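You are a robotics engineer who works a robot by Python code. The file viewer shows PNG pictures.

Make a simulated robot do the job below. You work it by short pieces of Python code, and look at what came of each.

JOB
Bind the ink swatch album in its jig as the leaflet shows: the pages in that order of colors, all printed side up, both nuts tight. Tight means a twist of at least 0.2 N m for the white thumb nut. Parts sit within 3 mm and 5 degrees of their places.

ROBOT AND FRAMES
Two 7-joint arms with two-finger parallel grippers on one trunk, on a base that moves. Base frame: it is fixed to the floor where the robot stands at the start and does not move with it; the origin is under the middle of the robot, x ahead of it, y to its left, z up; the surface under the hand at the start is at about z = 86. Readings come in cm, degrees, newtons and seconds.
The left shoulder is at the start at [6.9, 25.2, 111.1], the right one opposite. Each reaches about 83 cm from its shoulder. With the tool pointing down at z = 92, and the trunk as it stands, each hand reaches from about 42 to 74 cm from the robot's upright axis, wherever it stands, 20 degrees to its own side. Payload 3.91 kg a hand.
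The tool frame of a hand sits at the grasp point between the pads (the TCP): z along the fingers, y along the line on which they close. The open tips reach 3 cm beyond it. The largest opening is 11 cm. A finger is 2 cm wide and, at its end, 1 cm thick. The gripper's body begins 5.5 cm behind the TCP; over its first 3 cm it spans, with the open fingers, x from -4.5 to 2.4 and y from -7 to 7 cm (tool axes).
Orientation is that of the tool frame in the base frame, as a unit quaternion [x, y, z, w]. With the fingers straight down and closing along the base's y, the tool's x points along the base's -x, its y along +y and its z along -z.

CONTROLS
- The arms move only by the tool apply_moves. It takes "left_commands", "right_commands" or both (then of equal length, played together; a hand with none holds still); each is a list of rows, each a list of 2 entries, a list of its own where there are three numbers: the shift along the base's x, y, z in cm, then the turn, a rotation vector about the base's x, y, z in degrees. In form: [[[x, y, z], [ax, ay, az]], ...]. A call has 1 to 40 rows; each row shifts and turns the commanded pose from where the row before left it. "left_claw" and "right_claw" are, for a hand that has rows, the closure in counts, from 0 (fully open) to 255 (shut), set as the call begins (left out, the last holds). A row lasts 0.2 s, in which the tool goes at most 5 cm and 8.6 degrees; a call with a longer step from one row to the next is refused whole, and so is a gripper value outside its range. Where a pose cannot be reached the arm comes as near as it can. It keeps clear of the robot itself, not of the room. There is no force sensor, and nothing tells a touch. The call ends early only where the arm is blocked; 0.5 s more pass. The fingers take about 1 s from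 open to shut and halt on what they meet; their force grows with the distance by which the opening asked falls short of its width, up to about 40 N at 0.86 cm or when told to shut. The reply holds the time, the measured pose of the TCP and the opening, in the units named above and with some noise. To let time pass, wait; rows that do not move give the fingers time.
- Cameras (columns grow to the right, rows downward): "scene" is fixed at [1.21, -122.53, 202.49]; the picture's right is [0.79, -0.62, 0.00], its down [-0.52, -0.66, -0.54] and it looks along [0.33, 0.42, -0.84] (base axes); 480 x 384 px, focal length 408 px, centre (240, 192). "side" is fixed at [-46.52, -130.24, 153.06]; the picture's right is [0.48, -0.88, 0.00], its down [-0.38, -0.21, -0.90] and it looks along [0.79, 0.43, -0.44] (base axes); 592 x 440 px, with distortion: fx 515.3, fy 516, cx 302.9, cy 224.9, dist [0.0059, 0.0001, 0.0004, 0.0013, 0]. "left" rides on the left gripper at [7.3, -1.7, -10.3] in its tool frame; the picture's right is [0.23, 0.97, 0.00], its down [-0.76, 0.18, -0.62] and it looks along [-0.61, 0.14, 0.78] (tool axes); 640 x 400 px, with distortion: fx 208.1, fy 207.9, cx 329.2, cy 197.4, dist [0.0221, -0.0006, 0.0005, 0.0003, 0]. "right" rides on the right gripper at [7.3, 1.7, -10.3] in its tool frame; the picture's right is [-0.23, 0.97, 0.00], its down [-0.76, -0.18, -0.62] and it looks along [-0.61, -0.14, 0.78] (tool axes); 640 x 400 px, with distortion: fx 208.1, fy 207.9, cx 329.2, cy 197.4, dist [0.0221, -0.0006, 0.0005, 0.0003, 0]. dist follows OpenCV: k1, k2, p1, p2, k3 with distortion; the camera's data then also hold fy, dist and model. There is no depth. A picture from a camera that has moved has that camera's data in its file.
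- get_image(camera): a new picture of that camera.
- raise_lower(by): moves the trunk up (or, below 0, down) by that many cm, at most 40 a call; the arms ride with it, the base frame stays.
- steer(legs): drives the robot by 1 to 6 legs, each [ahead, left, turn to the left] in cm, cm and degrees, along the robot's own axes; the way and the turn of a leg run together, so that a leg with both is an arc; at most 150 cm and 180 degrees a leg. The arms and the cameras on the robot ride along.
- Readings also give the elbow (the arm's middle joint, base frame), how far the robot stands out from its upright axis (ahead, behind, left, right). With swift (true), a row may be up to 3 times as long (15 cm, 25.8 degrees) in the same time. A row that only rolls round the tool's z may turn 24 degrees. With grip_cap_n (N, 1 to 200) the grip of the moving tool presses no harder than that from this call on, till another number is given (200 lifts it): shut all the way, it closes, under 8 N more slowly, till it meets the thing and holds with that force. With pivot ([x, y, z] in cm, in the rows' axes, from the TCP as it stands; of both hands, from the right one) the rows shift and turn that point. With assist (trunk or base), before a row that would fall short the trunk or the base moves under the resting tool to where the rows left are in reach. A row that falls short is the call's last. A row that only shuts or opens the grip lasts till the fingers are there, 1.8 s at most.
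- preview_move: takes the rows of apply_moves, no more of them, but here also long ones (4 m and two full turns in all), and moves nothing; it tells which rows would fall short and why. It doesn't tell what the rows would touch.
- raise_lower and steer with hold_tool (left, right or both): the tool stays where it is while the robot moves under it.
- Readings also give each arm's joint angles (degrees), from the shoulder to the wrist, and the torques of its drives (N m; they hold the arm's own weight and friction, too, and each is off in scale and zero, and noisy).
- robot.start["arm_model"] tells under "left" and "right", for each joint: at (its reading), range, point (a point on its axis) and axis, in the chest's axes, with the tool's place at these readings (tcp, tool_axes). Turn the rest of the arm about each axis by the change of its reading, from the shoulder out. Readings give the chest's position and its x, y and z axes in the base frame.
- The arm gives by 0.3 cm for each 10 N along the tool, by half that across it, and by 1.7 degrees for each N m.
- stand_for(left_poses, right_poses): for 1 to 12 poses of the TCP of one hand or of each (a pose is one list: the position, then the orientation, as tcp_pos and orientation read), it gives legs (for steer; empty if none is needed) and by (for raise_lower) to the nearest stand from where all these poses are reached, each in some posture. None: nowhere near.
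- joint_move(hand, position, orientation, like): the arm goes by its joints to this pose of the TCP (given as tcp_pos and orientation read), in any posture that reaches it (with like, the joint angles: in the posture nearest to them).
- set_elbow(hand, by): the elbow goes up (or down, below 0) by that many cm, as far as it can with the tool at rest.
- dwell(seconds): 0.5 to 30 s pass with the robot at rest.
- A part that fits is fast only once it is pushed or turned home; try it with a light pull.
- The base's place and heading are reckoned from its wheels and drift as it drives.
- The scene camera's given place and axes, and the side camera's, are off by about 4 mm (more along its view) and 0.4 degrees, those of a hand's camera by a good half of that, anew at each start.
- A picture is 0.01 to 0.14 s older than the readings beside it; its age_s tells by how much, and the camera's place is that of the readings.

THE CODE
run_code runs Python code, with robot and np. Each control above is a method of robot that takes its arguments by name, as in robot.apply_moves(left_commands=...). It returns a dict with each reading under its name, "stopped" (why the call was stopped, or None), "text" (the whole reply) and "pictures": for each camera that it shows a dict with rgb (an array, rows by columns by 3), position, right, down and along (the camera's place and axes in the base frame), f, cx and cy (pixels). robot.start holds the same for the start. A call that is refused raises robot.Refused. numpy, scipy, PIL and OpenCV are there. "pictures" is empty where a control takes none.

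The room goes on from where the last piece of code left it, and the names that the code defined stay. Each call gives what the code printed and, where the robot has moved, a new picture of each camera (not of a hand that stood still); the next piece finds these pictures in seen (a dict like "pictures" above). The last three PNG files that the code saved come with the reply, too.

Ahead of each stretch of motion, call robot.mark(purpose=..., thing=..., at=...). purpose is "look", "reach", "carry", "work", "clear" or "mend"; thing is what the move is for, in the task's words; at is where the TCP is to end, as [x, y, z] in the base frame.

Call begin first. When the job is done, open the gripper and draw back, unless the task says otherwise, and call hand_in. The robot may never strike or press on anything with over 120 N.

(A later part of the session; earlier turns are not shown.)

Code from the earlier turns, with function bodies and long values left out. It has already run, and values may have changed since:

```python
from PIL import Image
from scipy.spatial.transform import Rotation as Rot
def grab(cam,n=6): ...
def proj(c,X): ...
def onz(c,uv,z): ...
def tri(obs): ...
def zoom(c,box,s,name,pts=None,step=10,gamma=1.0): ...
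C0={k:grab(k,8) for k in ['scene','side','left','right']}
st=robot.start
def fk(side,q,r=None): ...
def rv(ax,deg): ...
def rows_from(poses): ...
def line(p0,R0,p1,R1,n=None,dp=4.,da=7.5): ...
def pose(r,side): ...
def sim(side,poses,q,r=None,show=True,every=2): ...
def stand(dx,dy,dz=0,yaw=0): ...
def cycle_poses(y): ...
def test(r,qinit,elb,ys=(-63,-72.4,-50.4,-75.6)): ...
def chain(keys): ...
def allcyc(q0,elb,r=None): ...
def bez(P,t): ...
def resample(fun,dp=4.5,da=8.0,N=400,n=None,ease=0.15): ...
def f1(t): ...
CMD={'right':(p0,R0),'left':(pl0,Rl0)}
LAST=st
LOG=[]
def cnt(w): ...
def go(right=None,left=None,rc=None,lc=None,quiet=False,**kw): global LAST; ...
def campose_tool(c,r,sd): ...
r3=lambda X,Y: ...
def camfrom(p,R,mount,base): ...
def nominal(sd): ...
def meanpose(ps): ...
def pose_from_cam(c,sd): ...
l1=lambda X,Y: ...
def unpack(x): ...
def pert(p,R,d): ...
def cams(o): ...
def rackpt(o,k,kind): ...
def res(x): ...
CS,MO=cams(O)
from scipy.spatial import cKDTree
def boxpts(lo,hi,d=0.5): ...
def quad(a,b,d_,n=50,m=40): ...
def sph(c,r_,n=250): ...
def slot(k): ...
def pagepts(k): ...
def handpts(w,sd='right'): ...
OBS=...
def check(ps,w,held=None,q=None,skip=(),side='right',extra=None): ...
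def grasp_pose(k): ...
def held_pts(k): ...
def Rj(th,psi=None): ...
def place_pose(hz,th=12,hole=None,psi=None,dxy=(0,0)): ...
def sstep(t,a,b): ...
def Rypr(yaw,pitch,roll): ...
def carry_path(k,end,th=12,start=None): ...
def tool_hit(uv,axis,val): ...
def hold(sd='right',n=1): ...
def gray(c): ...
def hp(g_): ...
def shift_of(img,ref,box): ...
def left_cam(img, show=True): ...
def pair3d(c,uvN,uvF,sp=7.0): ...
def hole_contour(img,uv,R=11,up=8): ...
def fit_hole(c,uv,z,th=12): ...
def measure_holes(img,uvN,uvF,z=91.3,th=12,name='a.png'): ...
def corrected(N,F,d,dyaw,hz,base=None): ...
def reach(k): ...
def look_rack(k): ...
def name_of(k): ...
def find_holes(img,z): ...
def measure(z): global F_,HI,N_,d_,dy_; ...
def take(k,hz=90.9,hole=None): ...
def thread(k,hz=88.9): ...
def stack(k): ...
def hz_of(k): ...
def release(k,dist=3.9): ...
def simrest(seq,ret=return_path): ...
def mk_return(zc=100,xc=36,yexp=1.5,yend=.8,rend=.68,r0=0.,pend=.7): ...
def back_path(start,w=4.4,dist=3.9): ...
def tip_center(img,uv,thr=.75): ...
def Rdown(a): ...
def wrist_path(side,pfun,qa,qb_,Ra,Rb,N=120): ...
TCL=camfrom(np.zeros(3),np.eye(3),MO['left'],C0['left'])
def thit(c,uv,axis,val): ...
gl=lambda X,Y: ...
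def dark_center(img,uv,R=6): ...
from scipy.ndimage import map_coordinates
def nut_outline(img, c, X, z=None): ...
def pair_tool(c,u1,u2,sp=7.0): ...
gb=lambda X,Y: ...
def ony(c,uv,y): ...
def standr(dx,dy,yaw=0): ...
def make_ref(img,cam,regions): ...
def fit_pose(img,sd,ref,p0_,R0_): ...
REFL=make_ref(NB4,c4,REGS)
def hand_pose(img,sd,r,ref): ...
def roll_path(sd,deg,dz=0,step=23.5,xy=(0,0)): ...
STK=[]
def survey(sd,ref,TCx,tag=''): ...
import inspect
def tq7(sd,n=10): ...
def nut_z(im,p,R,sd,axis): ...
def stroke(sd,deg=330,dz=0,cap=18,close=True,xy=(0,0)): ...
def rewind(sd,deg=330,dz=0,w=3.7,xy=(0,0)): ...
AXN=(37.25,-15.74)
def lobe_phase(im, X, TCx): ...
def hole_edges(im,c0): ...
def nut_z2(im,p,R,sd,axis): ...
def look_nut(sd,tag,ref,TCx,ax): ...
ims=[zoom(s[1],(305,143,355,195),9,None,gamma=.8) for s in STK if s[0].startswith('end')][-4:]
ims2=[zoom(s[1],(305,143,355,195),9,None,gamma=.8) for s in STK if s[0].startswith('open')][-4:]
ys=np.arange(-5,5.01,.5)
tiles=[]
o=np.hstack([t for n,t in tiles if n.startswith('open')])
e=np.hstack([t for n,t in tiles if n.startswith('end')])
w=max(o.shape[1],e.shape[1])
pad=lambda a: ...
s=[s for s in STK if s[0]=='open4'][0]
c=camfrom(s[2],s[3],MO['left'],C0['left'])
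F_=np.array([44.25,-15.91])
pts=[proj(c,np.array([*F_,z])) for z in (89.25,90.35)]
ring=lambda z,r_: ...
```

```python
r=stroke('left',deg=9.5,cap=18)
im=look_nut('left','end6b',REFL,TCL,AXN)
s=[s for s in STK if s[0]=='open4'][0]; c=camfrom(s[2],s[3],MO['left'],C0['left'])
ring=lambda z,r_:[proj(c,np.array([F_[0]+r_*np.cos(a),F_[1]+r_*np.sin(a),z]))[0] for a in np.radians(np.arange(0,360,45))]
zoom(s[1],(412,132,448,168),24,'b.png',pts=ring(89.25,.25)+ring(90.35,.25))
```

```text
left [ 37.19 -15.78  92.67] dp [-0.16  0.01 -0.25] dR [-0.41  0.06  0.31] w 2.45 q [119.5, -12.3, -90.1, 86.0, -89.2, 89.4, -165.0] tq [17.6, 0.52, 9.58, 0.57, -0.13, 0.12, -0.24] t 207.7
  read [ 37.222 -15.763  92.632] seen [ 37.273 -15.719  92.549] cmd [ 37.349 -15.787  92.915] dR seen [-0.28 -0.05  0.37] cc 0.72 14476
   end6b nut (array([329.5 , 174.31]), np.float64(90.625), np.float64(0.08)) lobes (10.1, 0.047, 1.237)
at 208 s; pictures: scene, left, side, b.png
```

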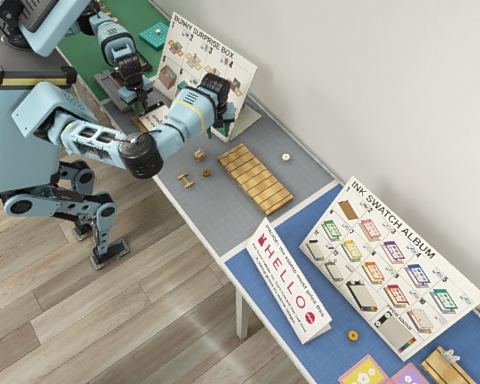

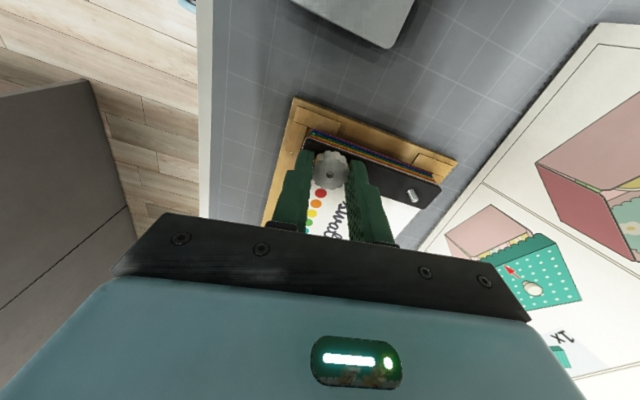

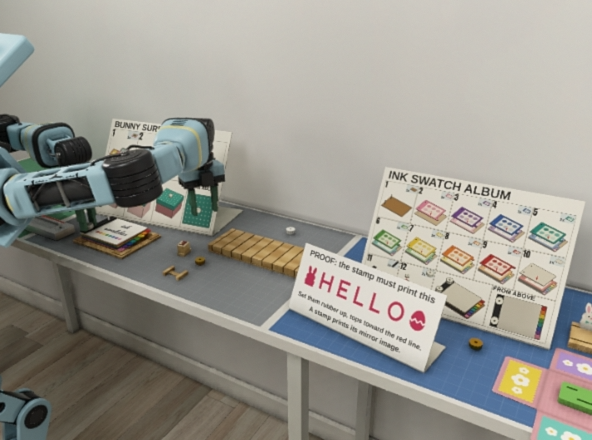

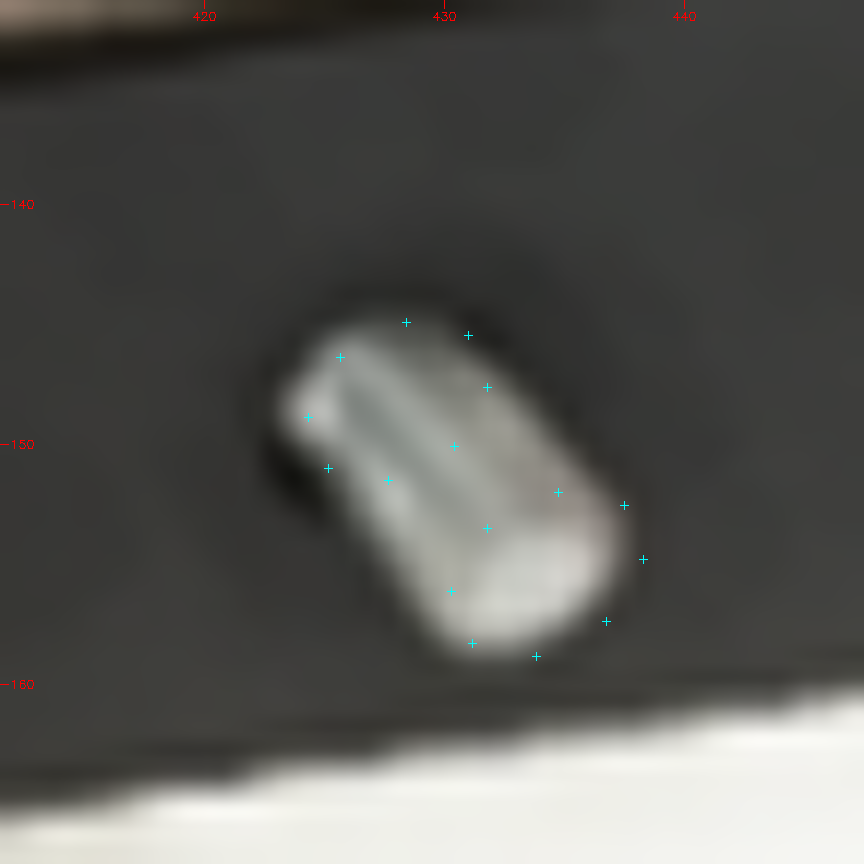

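```python
def lobes_all(im,TCx,X):
    # 12-lobe phase from the whole top rim where it has contrast
    g_=im['rgb'].astype(float).mean(2); a=np.radians(np.arange(120,240.1,1)); out=[]; rr=np.arange(1.0,1.6,.01)
    for t in a:
        uv=proj(TCx,X+np.stack([rr*np.cos(t),rr*np.sin(t),0*rr],1)); v=map_coordinates(g_,[uv[:,1],uv[:,0]],order=3)
        d=np.abs(np.gradient(v)); w=np.clip(d-d.max()*.5,0,None); out.append((rr*w).sum()/w.sum())
    out=np.array(out); a0=a-np.pi; A=np.c_[np.ones_like(a),a0,a0*a0,np.cos(12*a),np.sin(12*a)]; c=np.linalg.lstsq(A,out,rcond=None)[0]
    return round(float(np.degrees(np.arctan2(c[4],c[3]))/12),1),round(float(np.hypot(c[3],c[4])),3),round(float(c[0]),3)
def phases(im,TCx,sd='left'):
    uv=hole_edges(im,nut_z(im,*CMD[sd],sd,CMD[sd][0][:2])[0])
    zs=np.arange(1,3,.01); P=np.c_[0*zs,0*zs-.04,zs]; X=P[np.linalg.norm(proj(TCx,P)-uv,axis=1).argmin()]
    return X.round(2),'near',lobe_phase(im,X+[0,0,1.1],TCx),'far',lobes_all(im,TCx,X)
print(phases(im,TCL))
r=rewind('left',deg=90,dz=0.05)
imo=grab('left',8); print(phases(imo,TCL))
r=stroke('left',deg=30,cap=30)
imt=grab('left',8); print(phases(imt,TCL))
Image.fromarray(np.hstack([zoom(i,(290,130,370,210),8,None,gamma=.8) for i in (imo,imt)])).save('a.png')
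```

```text
(array([ 0.  , -0.04,  1.91]), 'near', (10.6, 0.047, 1.24), 'far', (9.0, 0.03, 1.277))
left [ 37.18 -15.78  92.69] dp [-0.17  0.01 -0.28] dR [ 0.14 -0.45  0.15] w 3.74 q [121.6, -12.6, -91.0, 86.0, -87.8, 88.8, -74.8] tq [17.57, 0.65, 9.42, 0.35, -0.06, -0.02, -0.09] t 209.4
(array([ 0.  , -0.04,  1.82]), 'near', (11.0, 0.046, 1.245), 'far', (5.6, 0.058, 1.215))
left [ 37.21 -15.77  92.69] dp [-0.14  0.02 -0.28] dR [-0.16 -0.2   0.66] w 2.39 q [121.1, -12.4, -90.5, 86.0, -88.1, 89.1, -104.5] tq [17.55, 0.6, 9.82, 1.1, -0.07, -0.07, -0.47] t 210.8
(array([ 0.  , -0.04,  1.89]), 'near', (-1.8, 0.049, 1.226), 'far', (-10.7, 0.037, 1.283))
at 211 s; pictures: scene, left, side, a.png
```

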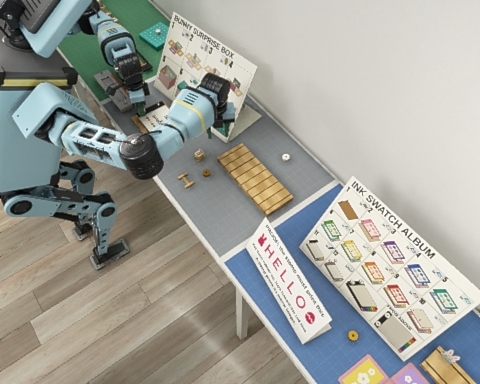

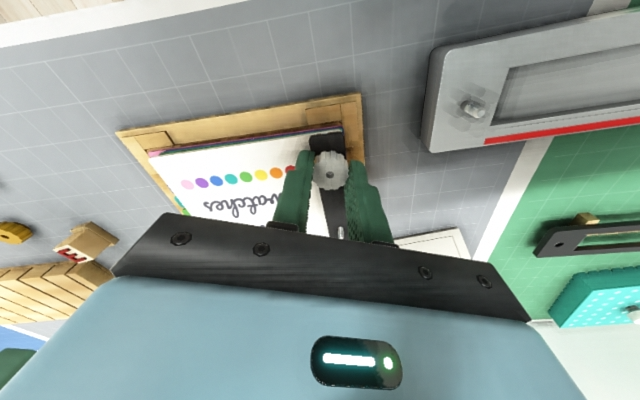

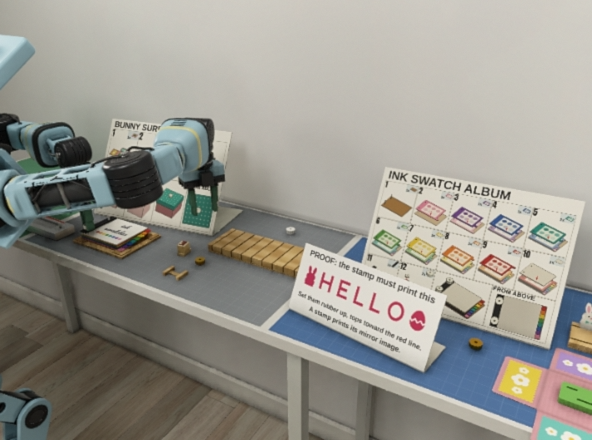

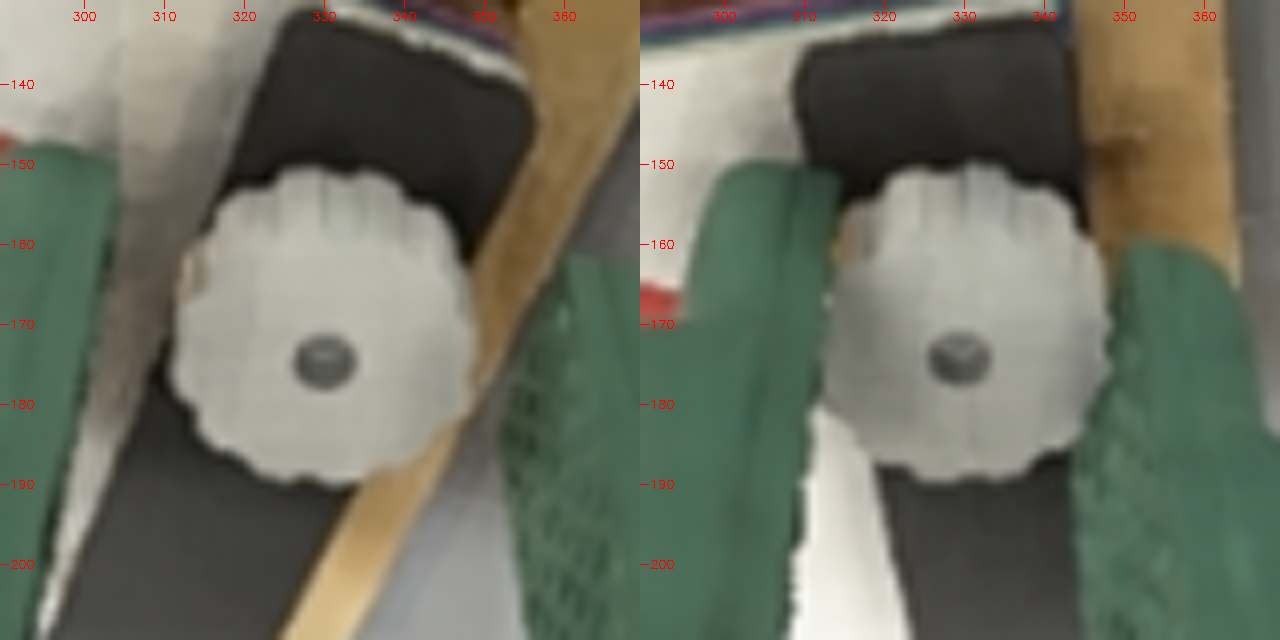

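```python
li=np.array(st['arm_model']['right']['range']); print(li.tolist())
NAp=np.array([67.5,-63.15]); Fp=np.array([44.05,-15.88])
def stand_now(dx,dy,yaw):
    c=np.array(LAST['chest position']); A=np.array(LAST['chest axes']); Rz=rv([0,0,1],yaw)
    return {'chest position':Rz@c+[dx,dy,0],'chest axes':(Rz@A.T).T}
def trial(dx,dy,yaw,h1=120,h2=240):
    r_=stand_now(dx,dy,yaw); Rz=rv([0,0,1],yaw); p0=Rz@CMD['right'][0]+[dx,dy,0]; R0=Rz@CMD['right'][1]
    ks=[(p0,R0),([*NAp,93],Rdown(h1)),([*NAp,89.5],Rdown(h1)),([*NAp,94],Rdown(h1)),([54,-44,98],Rdown((h1+h2)/2)),([*Fp,97],Rdown(h2)),([*Fp,93],Rdown(h2))]
    ps=[ks[0]]; idx=[]
    for k in ks[1:]: ps+=line(*ps[-1],*k,dp=5,da=15)[1:]; idx.append(len(ps)-1)
    qs=np.array(sim('right',ps,LAST['right_joint angles'],r_,show=False))
    err=max(np.linalg.norm(fk('right',a,r_)[0]-b[0]) for a,b in zip(qs,ps))
    print((dx,dy,yaw),'err %.2f'%err,'qA',qs[idx[1]].round(0),'qF',qs[-1].round(0),'margin',np.minimum(qs-li[:,0],li[:,1]-qs).min(0).round(0),'elbF',fk('right',qs[-1],r_)[2][3].round(0))
for a in [(9,-2,0),(10,-3,0),(11,-2,0),(12,-2,0),(11,0,0),(13,0,0),(8,-5,0),(5,-6,10),(6,-8,10),(4,-8,15),(3,-10,20)]: trial(*a)
print(robot.stand_for(right_poses=[[*NAp,89.5,*Rot.from_matrix(Rdown(120)).as_quat()],[*NAp,95,*Rot.from_matrix(Rdown(120)).as_quat()],[*Fp,93,*Rot.from_matrix(Rdown(240)).as_quat()]])['text'])
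```

```text
[[-66.0, 170.0], [-23.0, 147.0], [-147.0, 147.0], [2.0, 144.0], [-164.0, 164.0], [-115.0, 115.0], [-172.0, 172.0]]
(9, -2, 0) err 0.00 qA [ -56.  130.   68.   35.  -73.   82. -138.] qF [ -44.  141.   75.  135.  -84.   78. -147.] margin [10.  6. 69.  9. 80. 22. 23.] elbF [ 43. -46. 118.]
(10, -3, 0) err 0.00 qA [ -53.  125.   66.   45.  -74.   81. -132.] qF [ -43.  143.   75.  136.  -83.   77. -144.] margin [13.  4. 68.  8. 81. 22. 26.] elbF [ 44. -46. 119.]
(11, -2, 0) err 0.00 qA [ -53.  123.   66.   46.  -75.   81. -133.] qF [ -43.  141.   74.  138.  -84.   77. -144.] margin [13.  6. 69.  6. 80. 21. 26.] elbF [ 44. -46. 119.]
(12, -2, 0) err 0.00 qA [ -51.  121.   65.   50.  -75.   80. -131.] qF [ -42.  141.   74.  140.  -84.   76. -142.] margin [15.  6. 69.  4. 80. 21. 27.] elbF [ 45. -46. 119.]
(11, 0, 0) err 0.00 qA [ -55.  125.   67.   38.  -73.   82. -138.] qF [ -43.  136.   74.  140.  -84.   78. -146.] margin [11. 11. 69.  4. 80. 20. 23.] elbF [ 43. -46. 118.]
(13, 0, 0) err 0.00 qA [ -51.  120.   65.   48.  -75.   81. -134.] qF [ -42.  137.   73.  143.  -84.   77. -143.] margin [15. 10. 69.  1. 79. 19. 24.] elbF [ 45. -46. 119.]
(8, -5, 0) err 0.00 qA [ -55.  129.   67.   41.  -74.   82. -132.] qF [ -45.  147.   76.  130.  -83.   77. -146.] margin [11.  0. 68. 14. 81. 24. 25.] elbF [ 43. -46. 118.]
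(5, -6, 10) err 0.00 qA [ -51.  116.   64.   46.  -75.   81. -130.] qF [ -42.  136.   72.  133.  -83.   78. -144.] margin [15. 11. 71. 11. 79. 19. 27.] elbF [ 44. -46. 118.]
(6, -8, 10) err 0.00 qA [ -48.  113.   62.   56.  -77.   80. -124.] qF [ -42.  140.   73.  133.  -83.   77. -140.] margin [18.  7. 71. 11. 79. 19. 30.] elbF [ 46. -46. 119.]
(4, -8, 15) err 0.00 qA [ -46.  108.   61.   53.  -77.   81. -126.] qF [ -41.  133.   71.  134.  -83.   78. -141.] margin [20. 14. 73. 10. 76. 16. 29.] elbF [ 46. -46. 118.]
(3, -10, 20) err 0.00 qA [ -41.  100.   59.   58.  -81.   82. -123.] qF [ -40.  130.   70.  135.  -84.   78. -138.] margin [25. 17. 74.  9. 73. 12. 32.] elbF [ 47. -46. 118.]
legs: [[22.5, -15.0, 0.0]]
by: 10.0
at 211 s; pictures: scene, side
```

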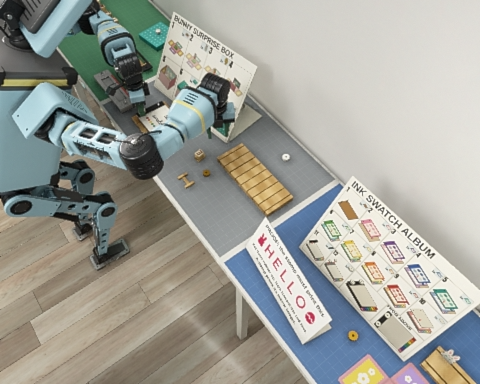

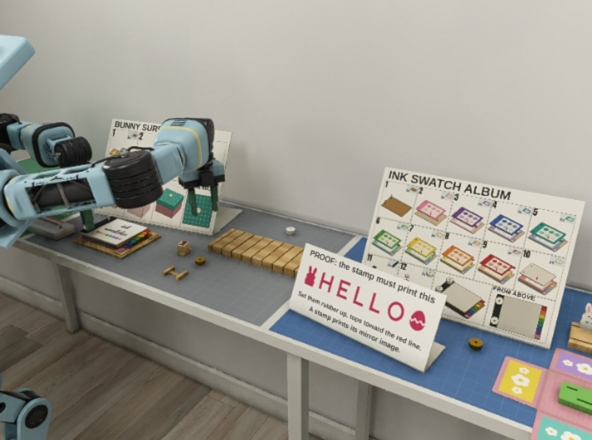

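```python
sc=grab('scene',10); sd_=grab('side',10)
print(CS.keys())
zoom(sc,(220,100,370,240),7,'a.png',gamma=1.3)
zoom(sd_,(200,180,400,300),6,'b.png',gamma=1.3)
H=handpts(4.6,'right'); print(H.min(0),H.max(0))
for h in (90,120,140,150,160): 
    X=H@Rdown(h).T; i=X[:,0].argmax(); print(h,X[i].round(1))
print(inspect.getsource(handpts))
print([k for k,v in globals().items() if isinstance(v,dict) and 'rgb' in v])
```

```text
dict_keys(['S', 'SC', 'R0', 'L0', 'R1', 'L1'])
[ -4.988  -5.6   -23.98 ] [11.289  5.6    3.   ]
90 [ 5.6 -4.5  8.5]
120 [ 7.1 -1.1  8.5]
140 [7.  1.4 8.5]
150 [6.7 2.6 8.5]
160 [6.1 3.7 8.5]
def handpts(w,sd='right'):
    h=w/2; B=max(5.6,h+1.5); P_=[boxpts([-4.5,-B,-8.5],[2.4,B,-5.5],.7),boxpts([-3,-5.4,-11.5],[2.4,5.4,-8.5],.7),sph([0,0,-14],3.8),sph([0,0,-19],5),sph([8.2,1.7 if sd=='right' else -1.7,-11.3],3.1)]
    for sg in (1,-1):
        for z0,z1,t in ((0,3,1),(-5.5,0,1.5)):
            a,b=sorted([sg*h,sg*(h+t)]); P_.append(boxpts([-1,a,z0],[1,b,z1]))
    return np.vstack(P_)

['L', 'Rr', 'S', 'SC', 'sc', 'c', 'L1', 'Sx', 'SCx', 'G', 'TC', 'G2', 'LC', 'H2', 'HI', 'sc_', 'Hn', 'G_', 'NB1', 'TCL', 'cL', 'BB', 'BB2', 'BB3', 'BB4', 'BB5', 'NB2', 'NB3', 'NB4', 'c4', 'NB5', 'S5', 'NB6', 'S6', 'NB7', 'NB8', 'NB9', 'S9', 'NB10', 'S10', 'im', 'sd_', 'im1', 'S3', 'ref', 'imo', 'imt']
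at 211 s; pictures: a.png, b.png
```

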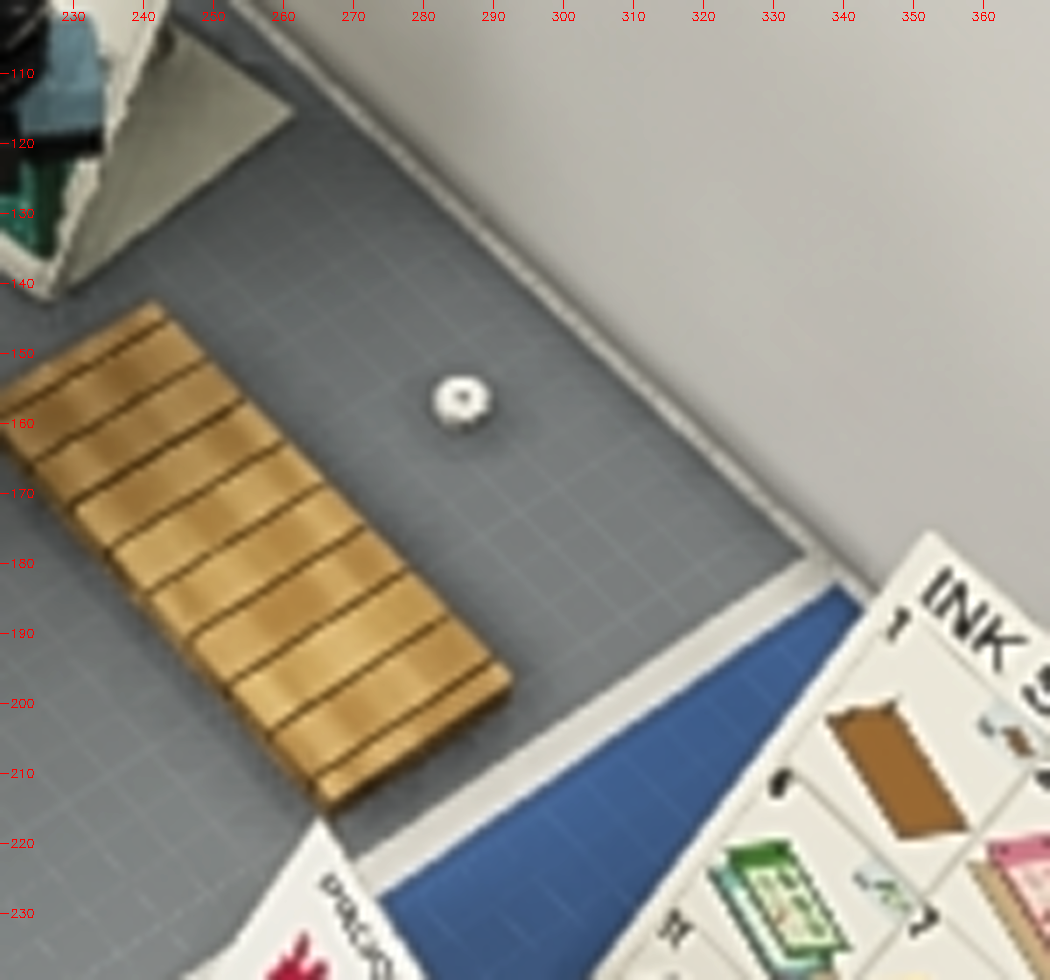

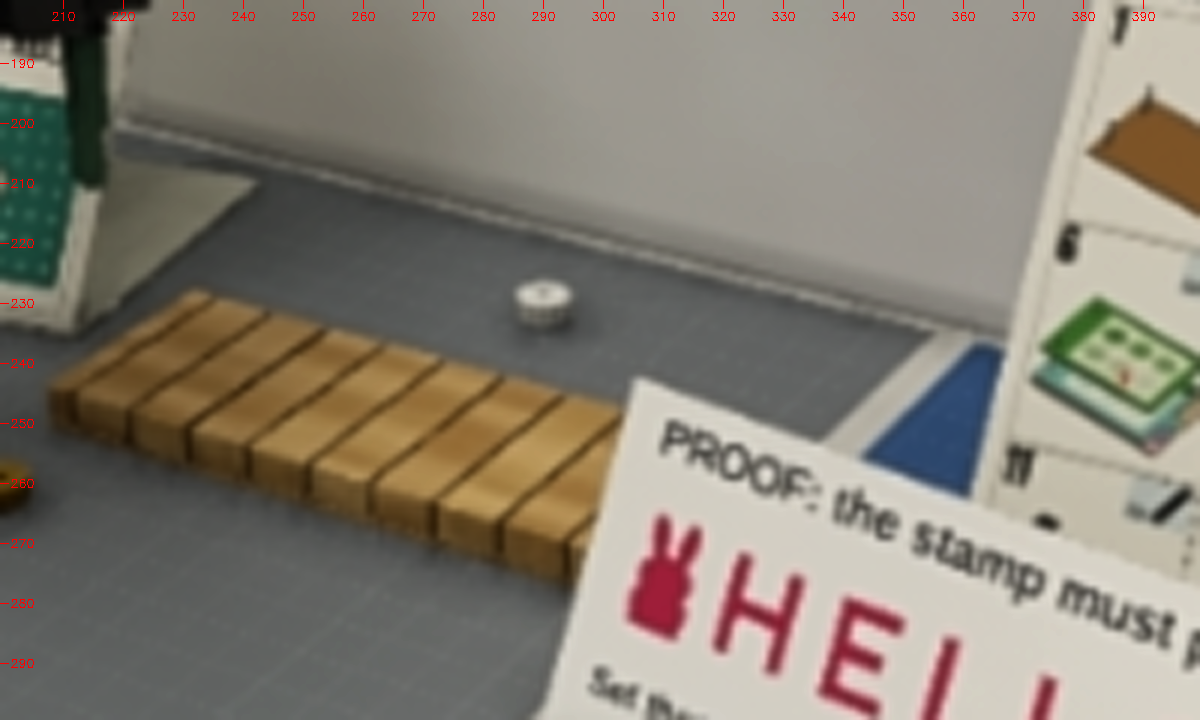

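```python
S_,SC_=CS['S'],CS['SC']
for uv in [(258.5,102.5),(290,132.5),(315,156.5),(337,177)]: print('scene rim back',onz(SC_,uv,86.0).round(1))
for uv in [(240,203.5),(290,216.3),(330,226.8),(360,233.8)]: print('side rim back',onz(S_,uv,86.0).round(1))
print('nut', tri([SC_,S_],[(285.4,156.2),(290,228.2)]) if True else None)
for nm,uv in [('leg1',(70,333)),]: print(nm,onz(S_,uv,0).round(1))
for nm,uv in [('leg2',(243,336)),('toeR',(128,245)),('heelR',(93,268)),('toeL',(97,226))]: print(nm,onz(SC_,uv,0).round(1))
zoom(sc,(0,100,260,350),4,'a.png',gamma=.8); zoom(sd_,(0,200,330,440),3,'b.png',gamma=.7)
```

```text
scene rim back [ 77.2 -36.   86. ]
scene rim back [ 76.8 -55.1  86. ]
scene rim back [ 76.5 -69.   86. ]
scene rim back [ 76.4 -80.1  86. ]
side rim back [ 77.9 -38.2  86. ]
side rim back [ 77.3 -57.3  86. ]
side rim back [ 76.7 -71.3  86. ]
side rim back [ 76.8 -80.8  86. ]
Traceback (most recent call last):
  File "code115", line 4, in <module>
    print('nut', tri([SC_,S_],[(285.4,156.2),(290,228.2)]) if True else None)
                 ~~~^^^^^^^^^^^^^^^^^^^^^^^^^^^^^^^^^^^^^^
TypeError: tri() takes 1 positional argument but 2 were given
at 211 s; pictures: none, as the robot has not moved
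```

```python
print('nut', tri([(SC_,(285.4,156.2)),(S_,(290,228.2))]))
for nm,uv in [('leg1',(70,333)),]: print(nm,onz(S_,uv,0).round(1))
for nm,uv in [('leg2',(243,336)),('toeR',(128,245)),('heelR',(93,268)),('toeL',(97,226))]: print(nm,onz(SC_,uv,0).round(1))
zoom(sc,(0,100,260,350),4,'a.png',gamma=.8); zoom(sd_,(0,200,330,440),3,'b.png',gamma=.7)
```

```text
nut (array([ 67.191, -63.235,  87.719]), [array([-0.1, -0. ]), array([0., 0.])])
leg1 [72.9 61.9  0. ]
leg2 [ 30.3 -87.    0. ]
toeR [ 10.3 -11.1   0. ]
heelR [-10.8 -11.5   0. ]
toeL [2.4 9.7 0. ]
at 211 s; pictures: a.png, b.png
```

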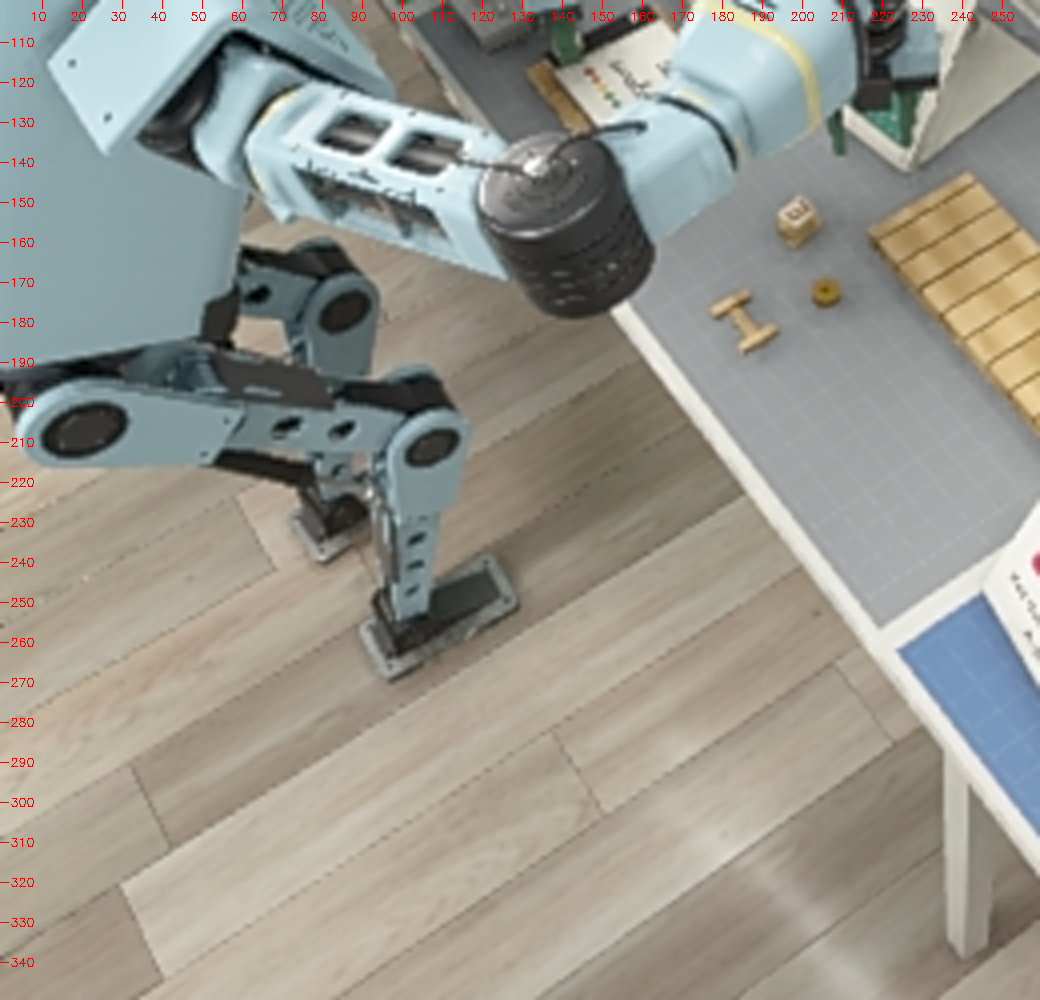

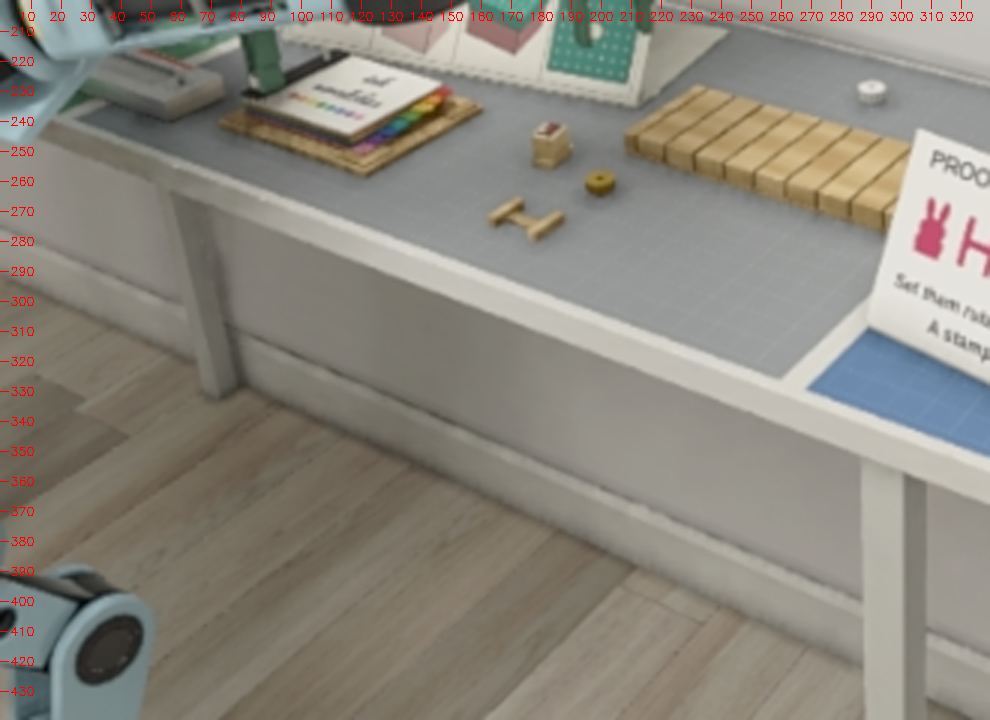

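```python
trial(8,-5,7,145,262)
DX,DY,YAW=8,-5,7
Rz=rv([0,0,1],YAW); post=np.array([63,-62,98.5]); pre=Rz.T@(post-[DX,DY,0]); print(pre)
pl,Rl=CMD['left']; hl=np.degrees(np.arctan2(Rl[1,0],Rl[0,0])); print(hl)
fl=lambda t:(bez([pl,pl+[0,0,9],pl+[0,2,11],[37,12,103]],t),Rl)
pr,Rr_=CMD['right']; fr=lambda t:(bez([pr,[48.5,-55,99],pre],t),Rdown(60+(135-YAW-60)*t))
n=13
Lp=resample(fl,n=n,ease=.2); Rp=resample(fr,n=n,ease=.2)
Lp=[Lp[0]]+Lp; Rp=[Rp[0]]+Rp
print([p.round(1).tolist() for p,_ in Lp[:7]])
OBS['wall']=boxpts([76.6,-90,86],[77.3,-30,125],1.)
ql=check(Lp,4.6,side='left',skip=('posts','album')); qr=check(Rp,4.6,side='right')
print(robot.preview_move(left_commands=rows_from(Lp),right_commands=rows_from(Rp))['text'])
# clearance while the base steps
T={k:cKDTree(v) for k,v in OBS.items()}
for sd,(p,R),q in (('left',Lp[-1],ql[-1]),('right',Rp[-1],qr[-1])):
    pts_=fk(sd,q,LAST)[2]; u=pts_[3]-pts_[5]; u/=np.linalg.norm(u)
    X=np.vstack([p+handpts(4.6,sd)@R.T]+[sph(pts_[5]+u*d,r_) for d,r_ in((12,7.8),(17,7),(24,5.5),(31,7))])
    best={}
    for t in np.linspace(0,1.15,8):
        Y=X@rv([0,0,1],YAW*t).T+[DX*t,DY*t,0]
        for k,t_ in T.items(): best[k]=min(best.get(k,99),t_.query(Y)[0].min())
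    print(sd,{k:round(float(v),1) for k,v in best.items() if v<9})
```

```text
(8, -5, 7) err 0.00 qA [ -49.  115.   64.   52.  -76.   81. -153.] qF [ -42.  138.   73.  137.  -84.   77. -163.] margin [17.  9. 70.  7. 79. 19.  7.] elbF [ 46. -46. 119.]
[ 47.643 -63.278  98.5  ]
156.49999999999997
[[37.3, -15.8, 93.0], [37.3, -15.8, 93.0], [37.3, -15.8, 93.6], [37.3, -15.7, 95.5], [37.3, -15.1, 98.5], [37.3, -13.0, 101.0], [37.3, -10.0, 102.2]]
n 14 close: {}
  q end [ 126.   35.  -76.  126.  -74.  101. -111.] margin [41. 10. 57. 18. 76. 14. 61.] step 6.0 ikerr 0.00
n 14 close: {}
  q end [ -33.  105.   64.   69.  -84.   94. -135.] margin [33. 36. 83. 52. 80. 21. 37.] step 9.0 ikerr 0.00
every row is in reach
left {}
right {'rackbase': 7.1, 'wall': 4.2}
at 211 s; pictures: scene, side
```

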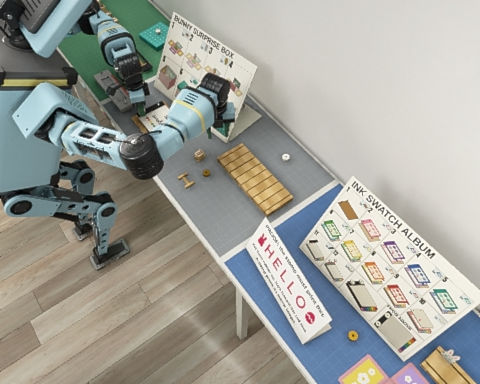

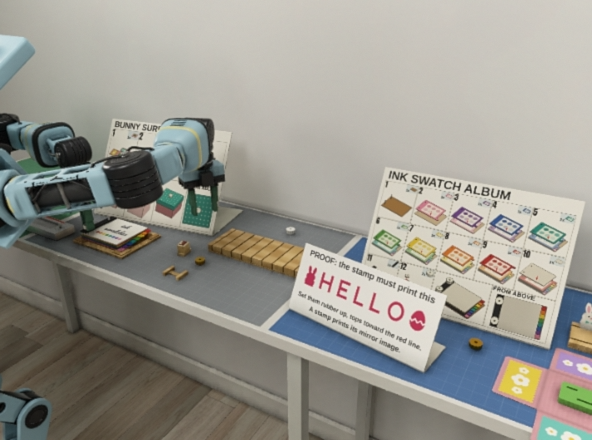

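```python
robot.mark(purpose='clear',thing='white thumb nut',at=[37,12,103])
r=go(left=Lp,right=Rp,lc=cnt(4.6),rc=cnt(4.6))
sc=grab('scene',10); sd_=grab('side',10); RB0=grab('right',6); LB0=grab('left',6)
zoom(sd_,(60,195,180,270),8,'a.png',gamma=.8); zoom(sc,(110,80,200,160),10,'b.png',gamma=.8)
```

```text
right [ 47.81 -63.29  98.44] dp [ 0.17 -0.01 -0.06] dR [ 0.   -0.26  0.2 ] w 4.61 q [-32.8, 105.8, 62.6, 68.7, -83.2, 92.6, -135.3] tq [13.43, 7.62, 7.02, -1.49, -0.22, -0.12, 0.2] t 214.5
left [ 36.89  12.09 102.72] dp [-0.11  0.09 -0.28] dR [-0.16 -0.2   0.07] w 4.6 q [125.2, 35.5, -76.3, 126.2, -75.4, 100.6, -110.8] tq [16.87, 0.02, 7.98, -0.87, 0.06, 0.13, -0.07] t 214.5
at 215 s; pictures: scene, right, left, side, a.png, b.png
```

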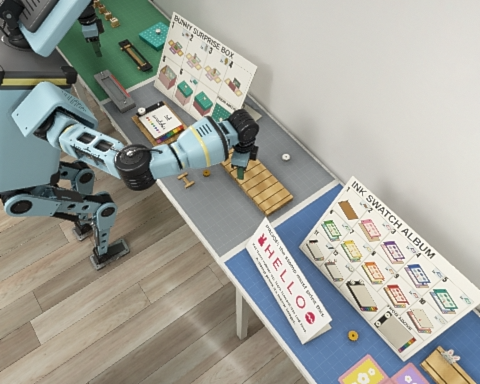

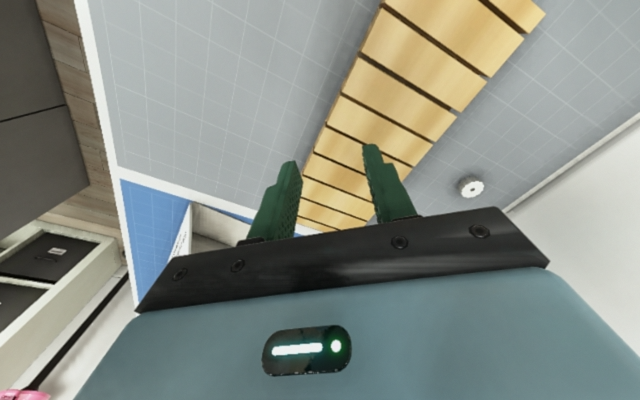

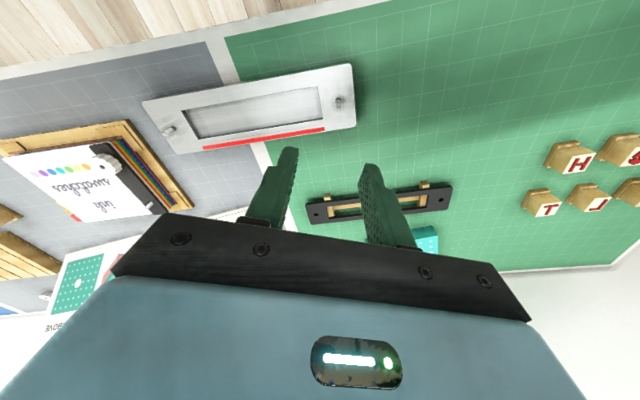

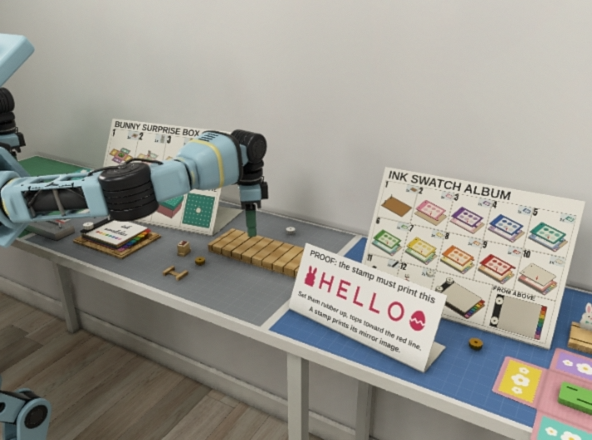

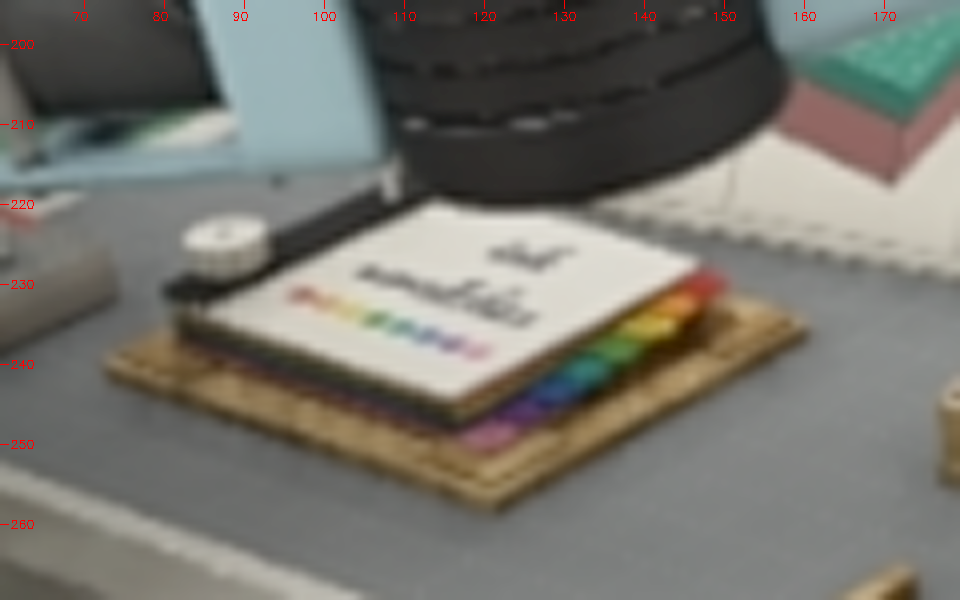

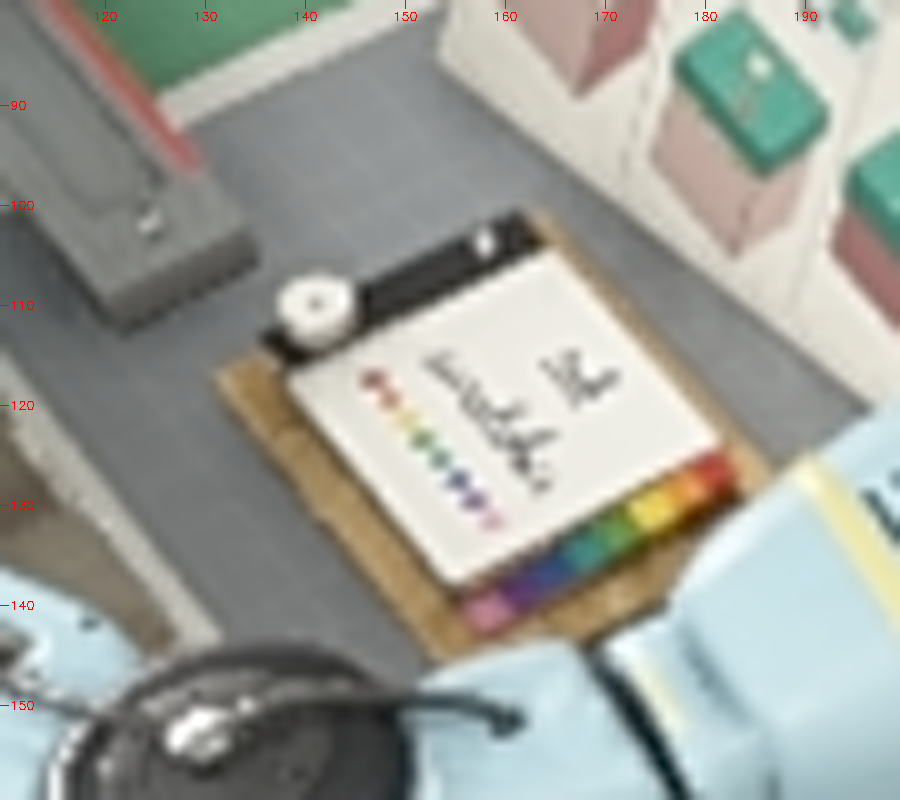

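```python
a=zoom(LB0,(80,135,150,195),12,None,gamma=.8); b=zoom(RB0,(440,160,500,220),12,None)
Image.fromarray(np.hstack([a,b])).save('a.png')
cR=camfrom(*meanpose([pose(r,'right'),pose_from_cam(RB0,'right')]),MO['right'],C0['right'])
print(onz(cR,(473.3,188.3),87.45))
```

```text
[ 67.511 -63.074  87.45 ]
at 215 s; pictures: a.png
```

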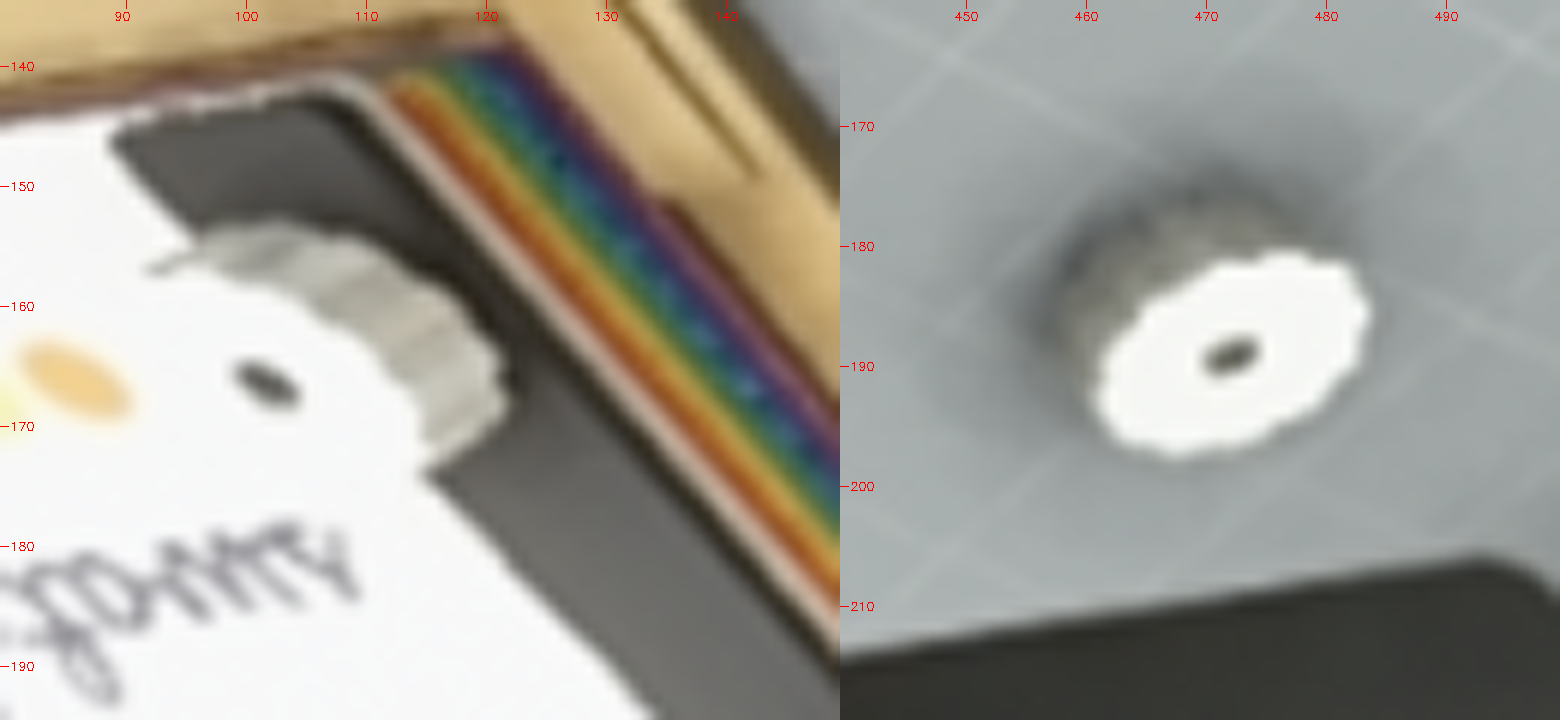

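```python
robot.mark(purpose='reach',thing='white thumb nut',at=[63,-62,98.5])
before=LAST
r=robot.steer(legs=[[7.7,-5.5,7]]); LAST=r; LOG.append({k:v for k,v in r.items() if k!='pictures'})
print(r['text'])
```

```text
time_s: 216.2
left_tcp_pos: [42.94, 11.66, 102.65]
left_orientation: [0.142, 0.99, 0.0, 0.002]
left_gripper_width: 4.6
left_joint angles: [125.3, 35.5, -76.3, 126.2, -75.3, 100.7, -110.6]
left_joint torques: [16.79, 0.17, 8.27, -0.59, 0.01, 0.03, -0.11]
left_elbow: [37.81, 41.52, 115.1]
right_tcp_pos: [63.33, -61.61, 98.41]
right_orientation: [0.381, 0.925, 0.0, 0.003]
right_gripper_width: 4.61
right_joint angles: [-32.8, 105.8, 62.6, 68.8, -83.2, 92.6, -135.2]
right_joint torques: [13.23, 8.25, 7.45, -1.79, -0.15, -0.02, 0.21]
right_elbow: [32.37, -58.73, 115.39]
trunk travel left (down, up): [-37.7, 13.7]
robot x, y, heading: [7.97, -4.88, 7.0]
stands out: [53.7, 29.9, 49.0, 68.6]
chest position: [12.99, -4.23, 112.25]
chest axes: [[0.8694, 0.1103, -0.4816], [-0.126, 0.992, -0.0002], [0.4777, 0.0608, 0.8764]]
at 216 s; pictures: scene, right, left, side
```

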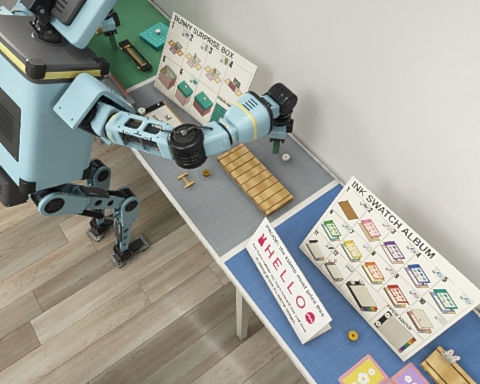

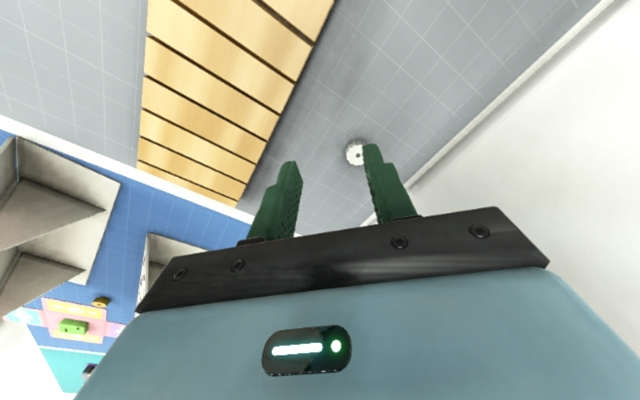

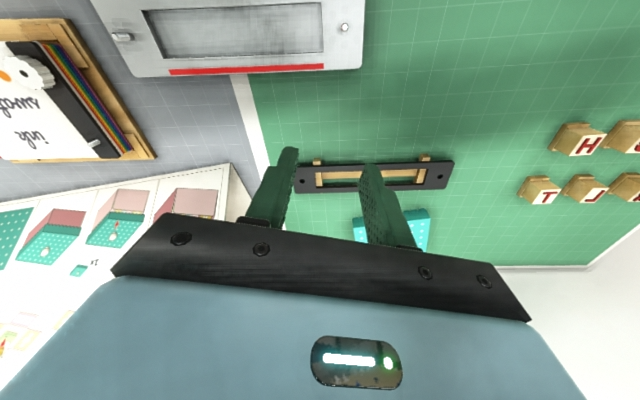

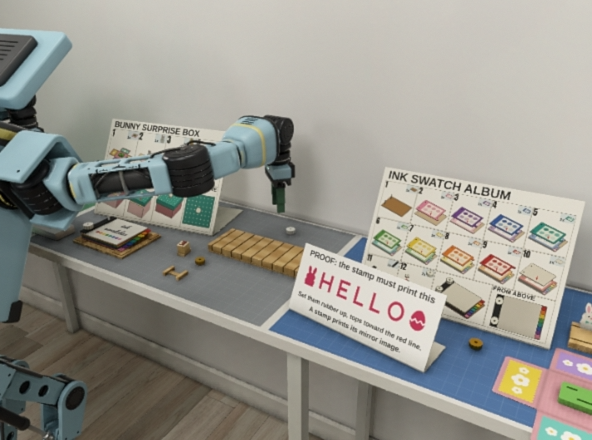

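```python
RB1=grab('right',8); LB1=grab('left',8)
P1={sd:meanpose([pose(r,sd),pose_from_cam(im_,sd)]) for sd,im_ in (('right',RB1),('left',LB1))}
P0={sd:meanpose([pose(before,sd),pose_from_cam(im_,sd)]) for sd,im_ in (('right',RB0),('left',LB0))}
for sd in P1:
    dR=P1[sd][1]@P0[sd][1].T; yaw=np.degrees(Rot.from_matrix(dR).as_rotvec()); print(sd,yaw.round(2),P0[sd][0],P1[sd][0],P1[sd][0]-rv([0,0,1],7.05)@P0[sd][0])
for sd in P1:
    Rz=rv([0,0,1],7.05); CMD[sd]=(P1[sd][0]+Rz@(CMD[sd][0]-P0[sd][0]),Rz@CMD[sd][1])
print({k:v[0] for k,v in CMD.items()})
a=zoom(RB1,(335,130,385,180),14,None); b=zoom(LB1,(0,50,130,170),6,None,gamma=1.2)
Image.fromarray(a).save('a.png'); Image.fromarray(b).save('b.png')
```

```text
right [-0.08 -0.1   7.08] [ 47.817 -63.285  98.453] [ 63.39  -61.643  98.451] [ 8.168 -4.705 -0.002]
left [ 0.09 -0.04  7.24] [ 36.901  12.086 102.678] [ 42.971  11.637 102.632] [ 7.832 -4.886 -0.046]
{'right': array([ 63.217, -61.657,  98.498]), 'left': array([ 43.079,  11.564, 102.954])}
at 216 s; pictures: a.png, b.png
```

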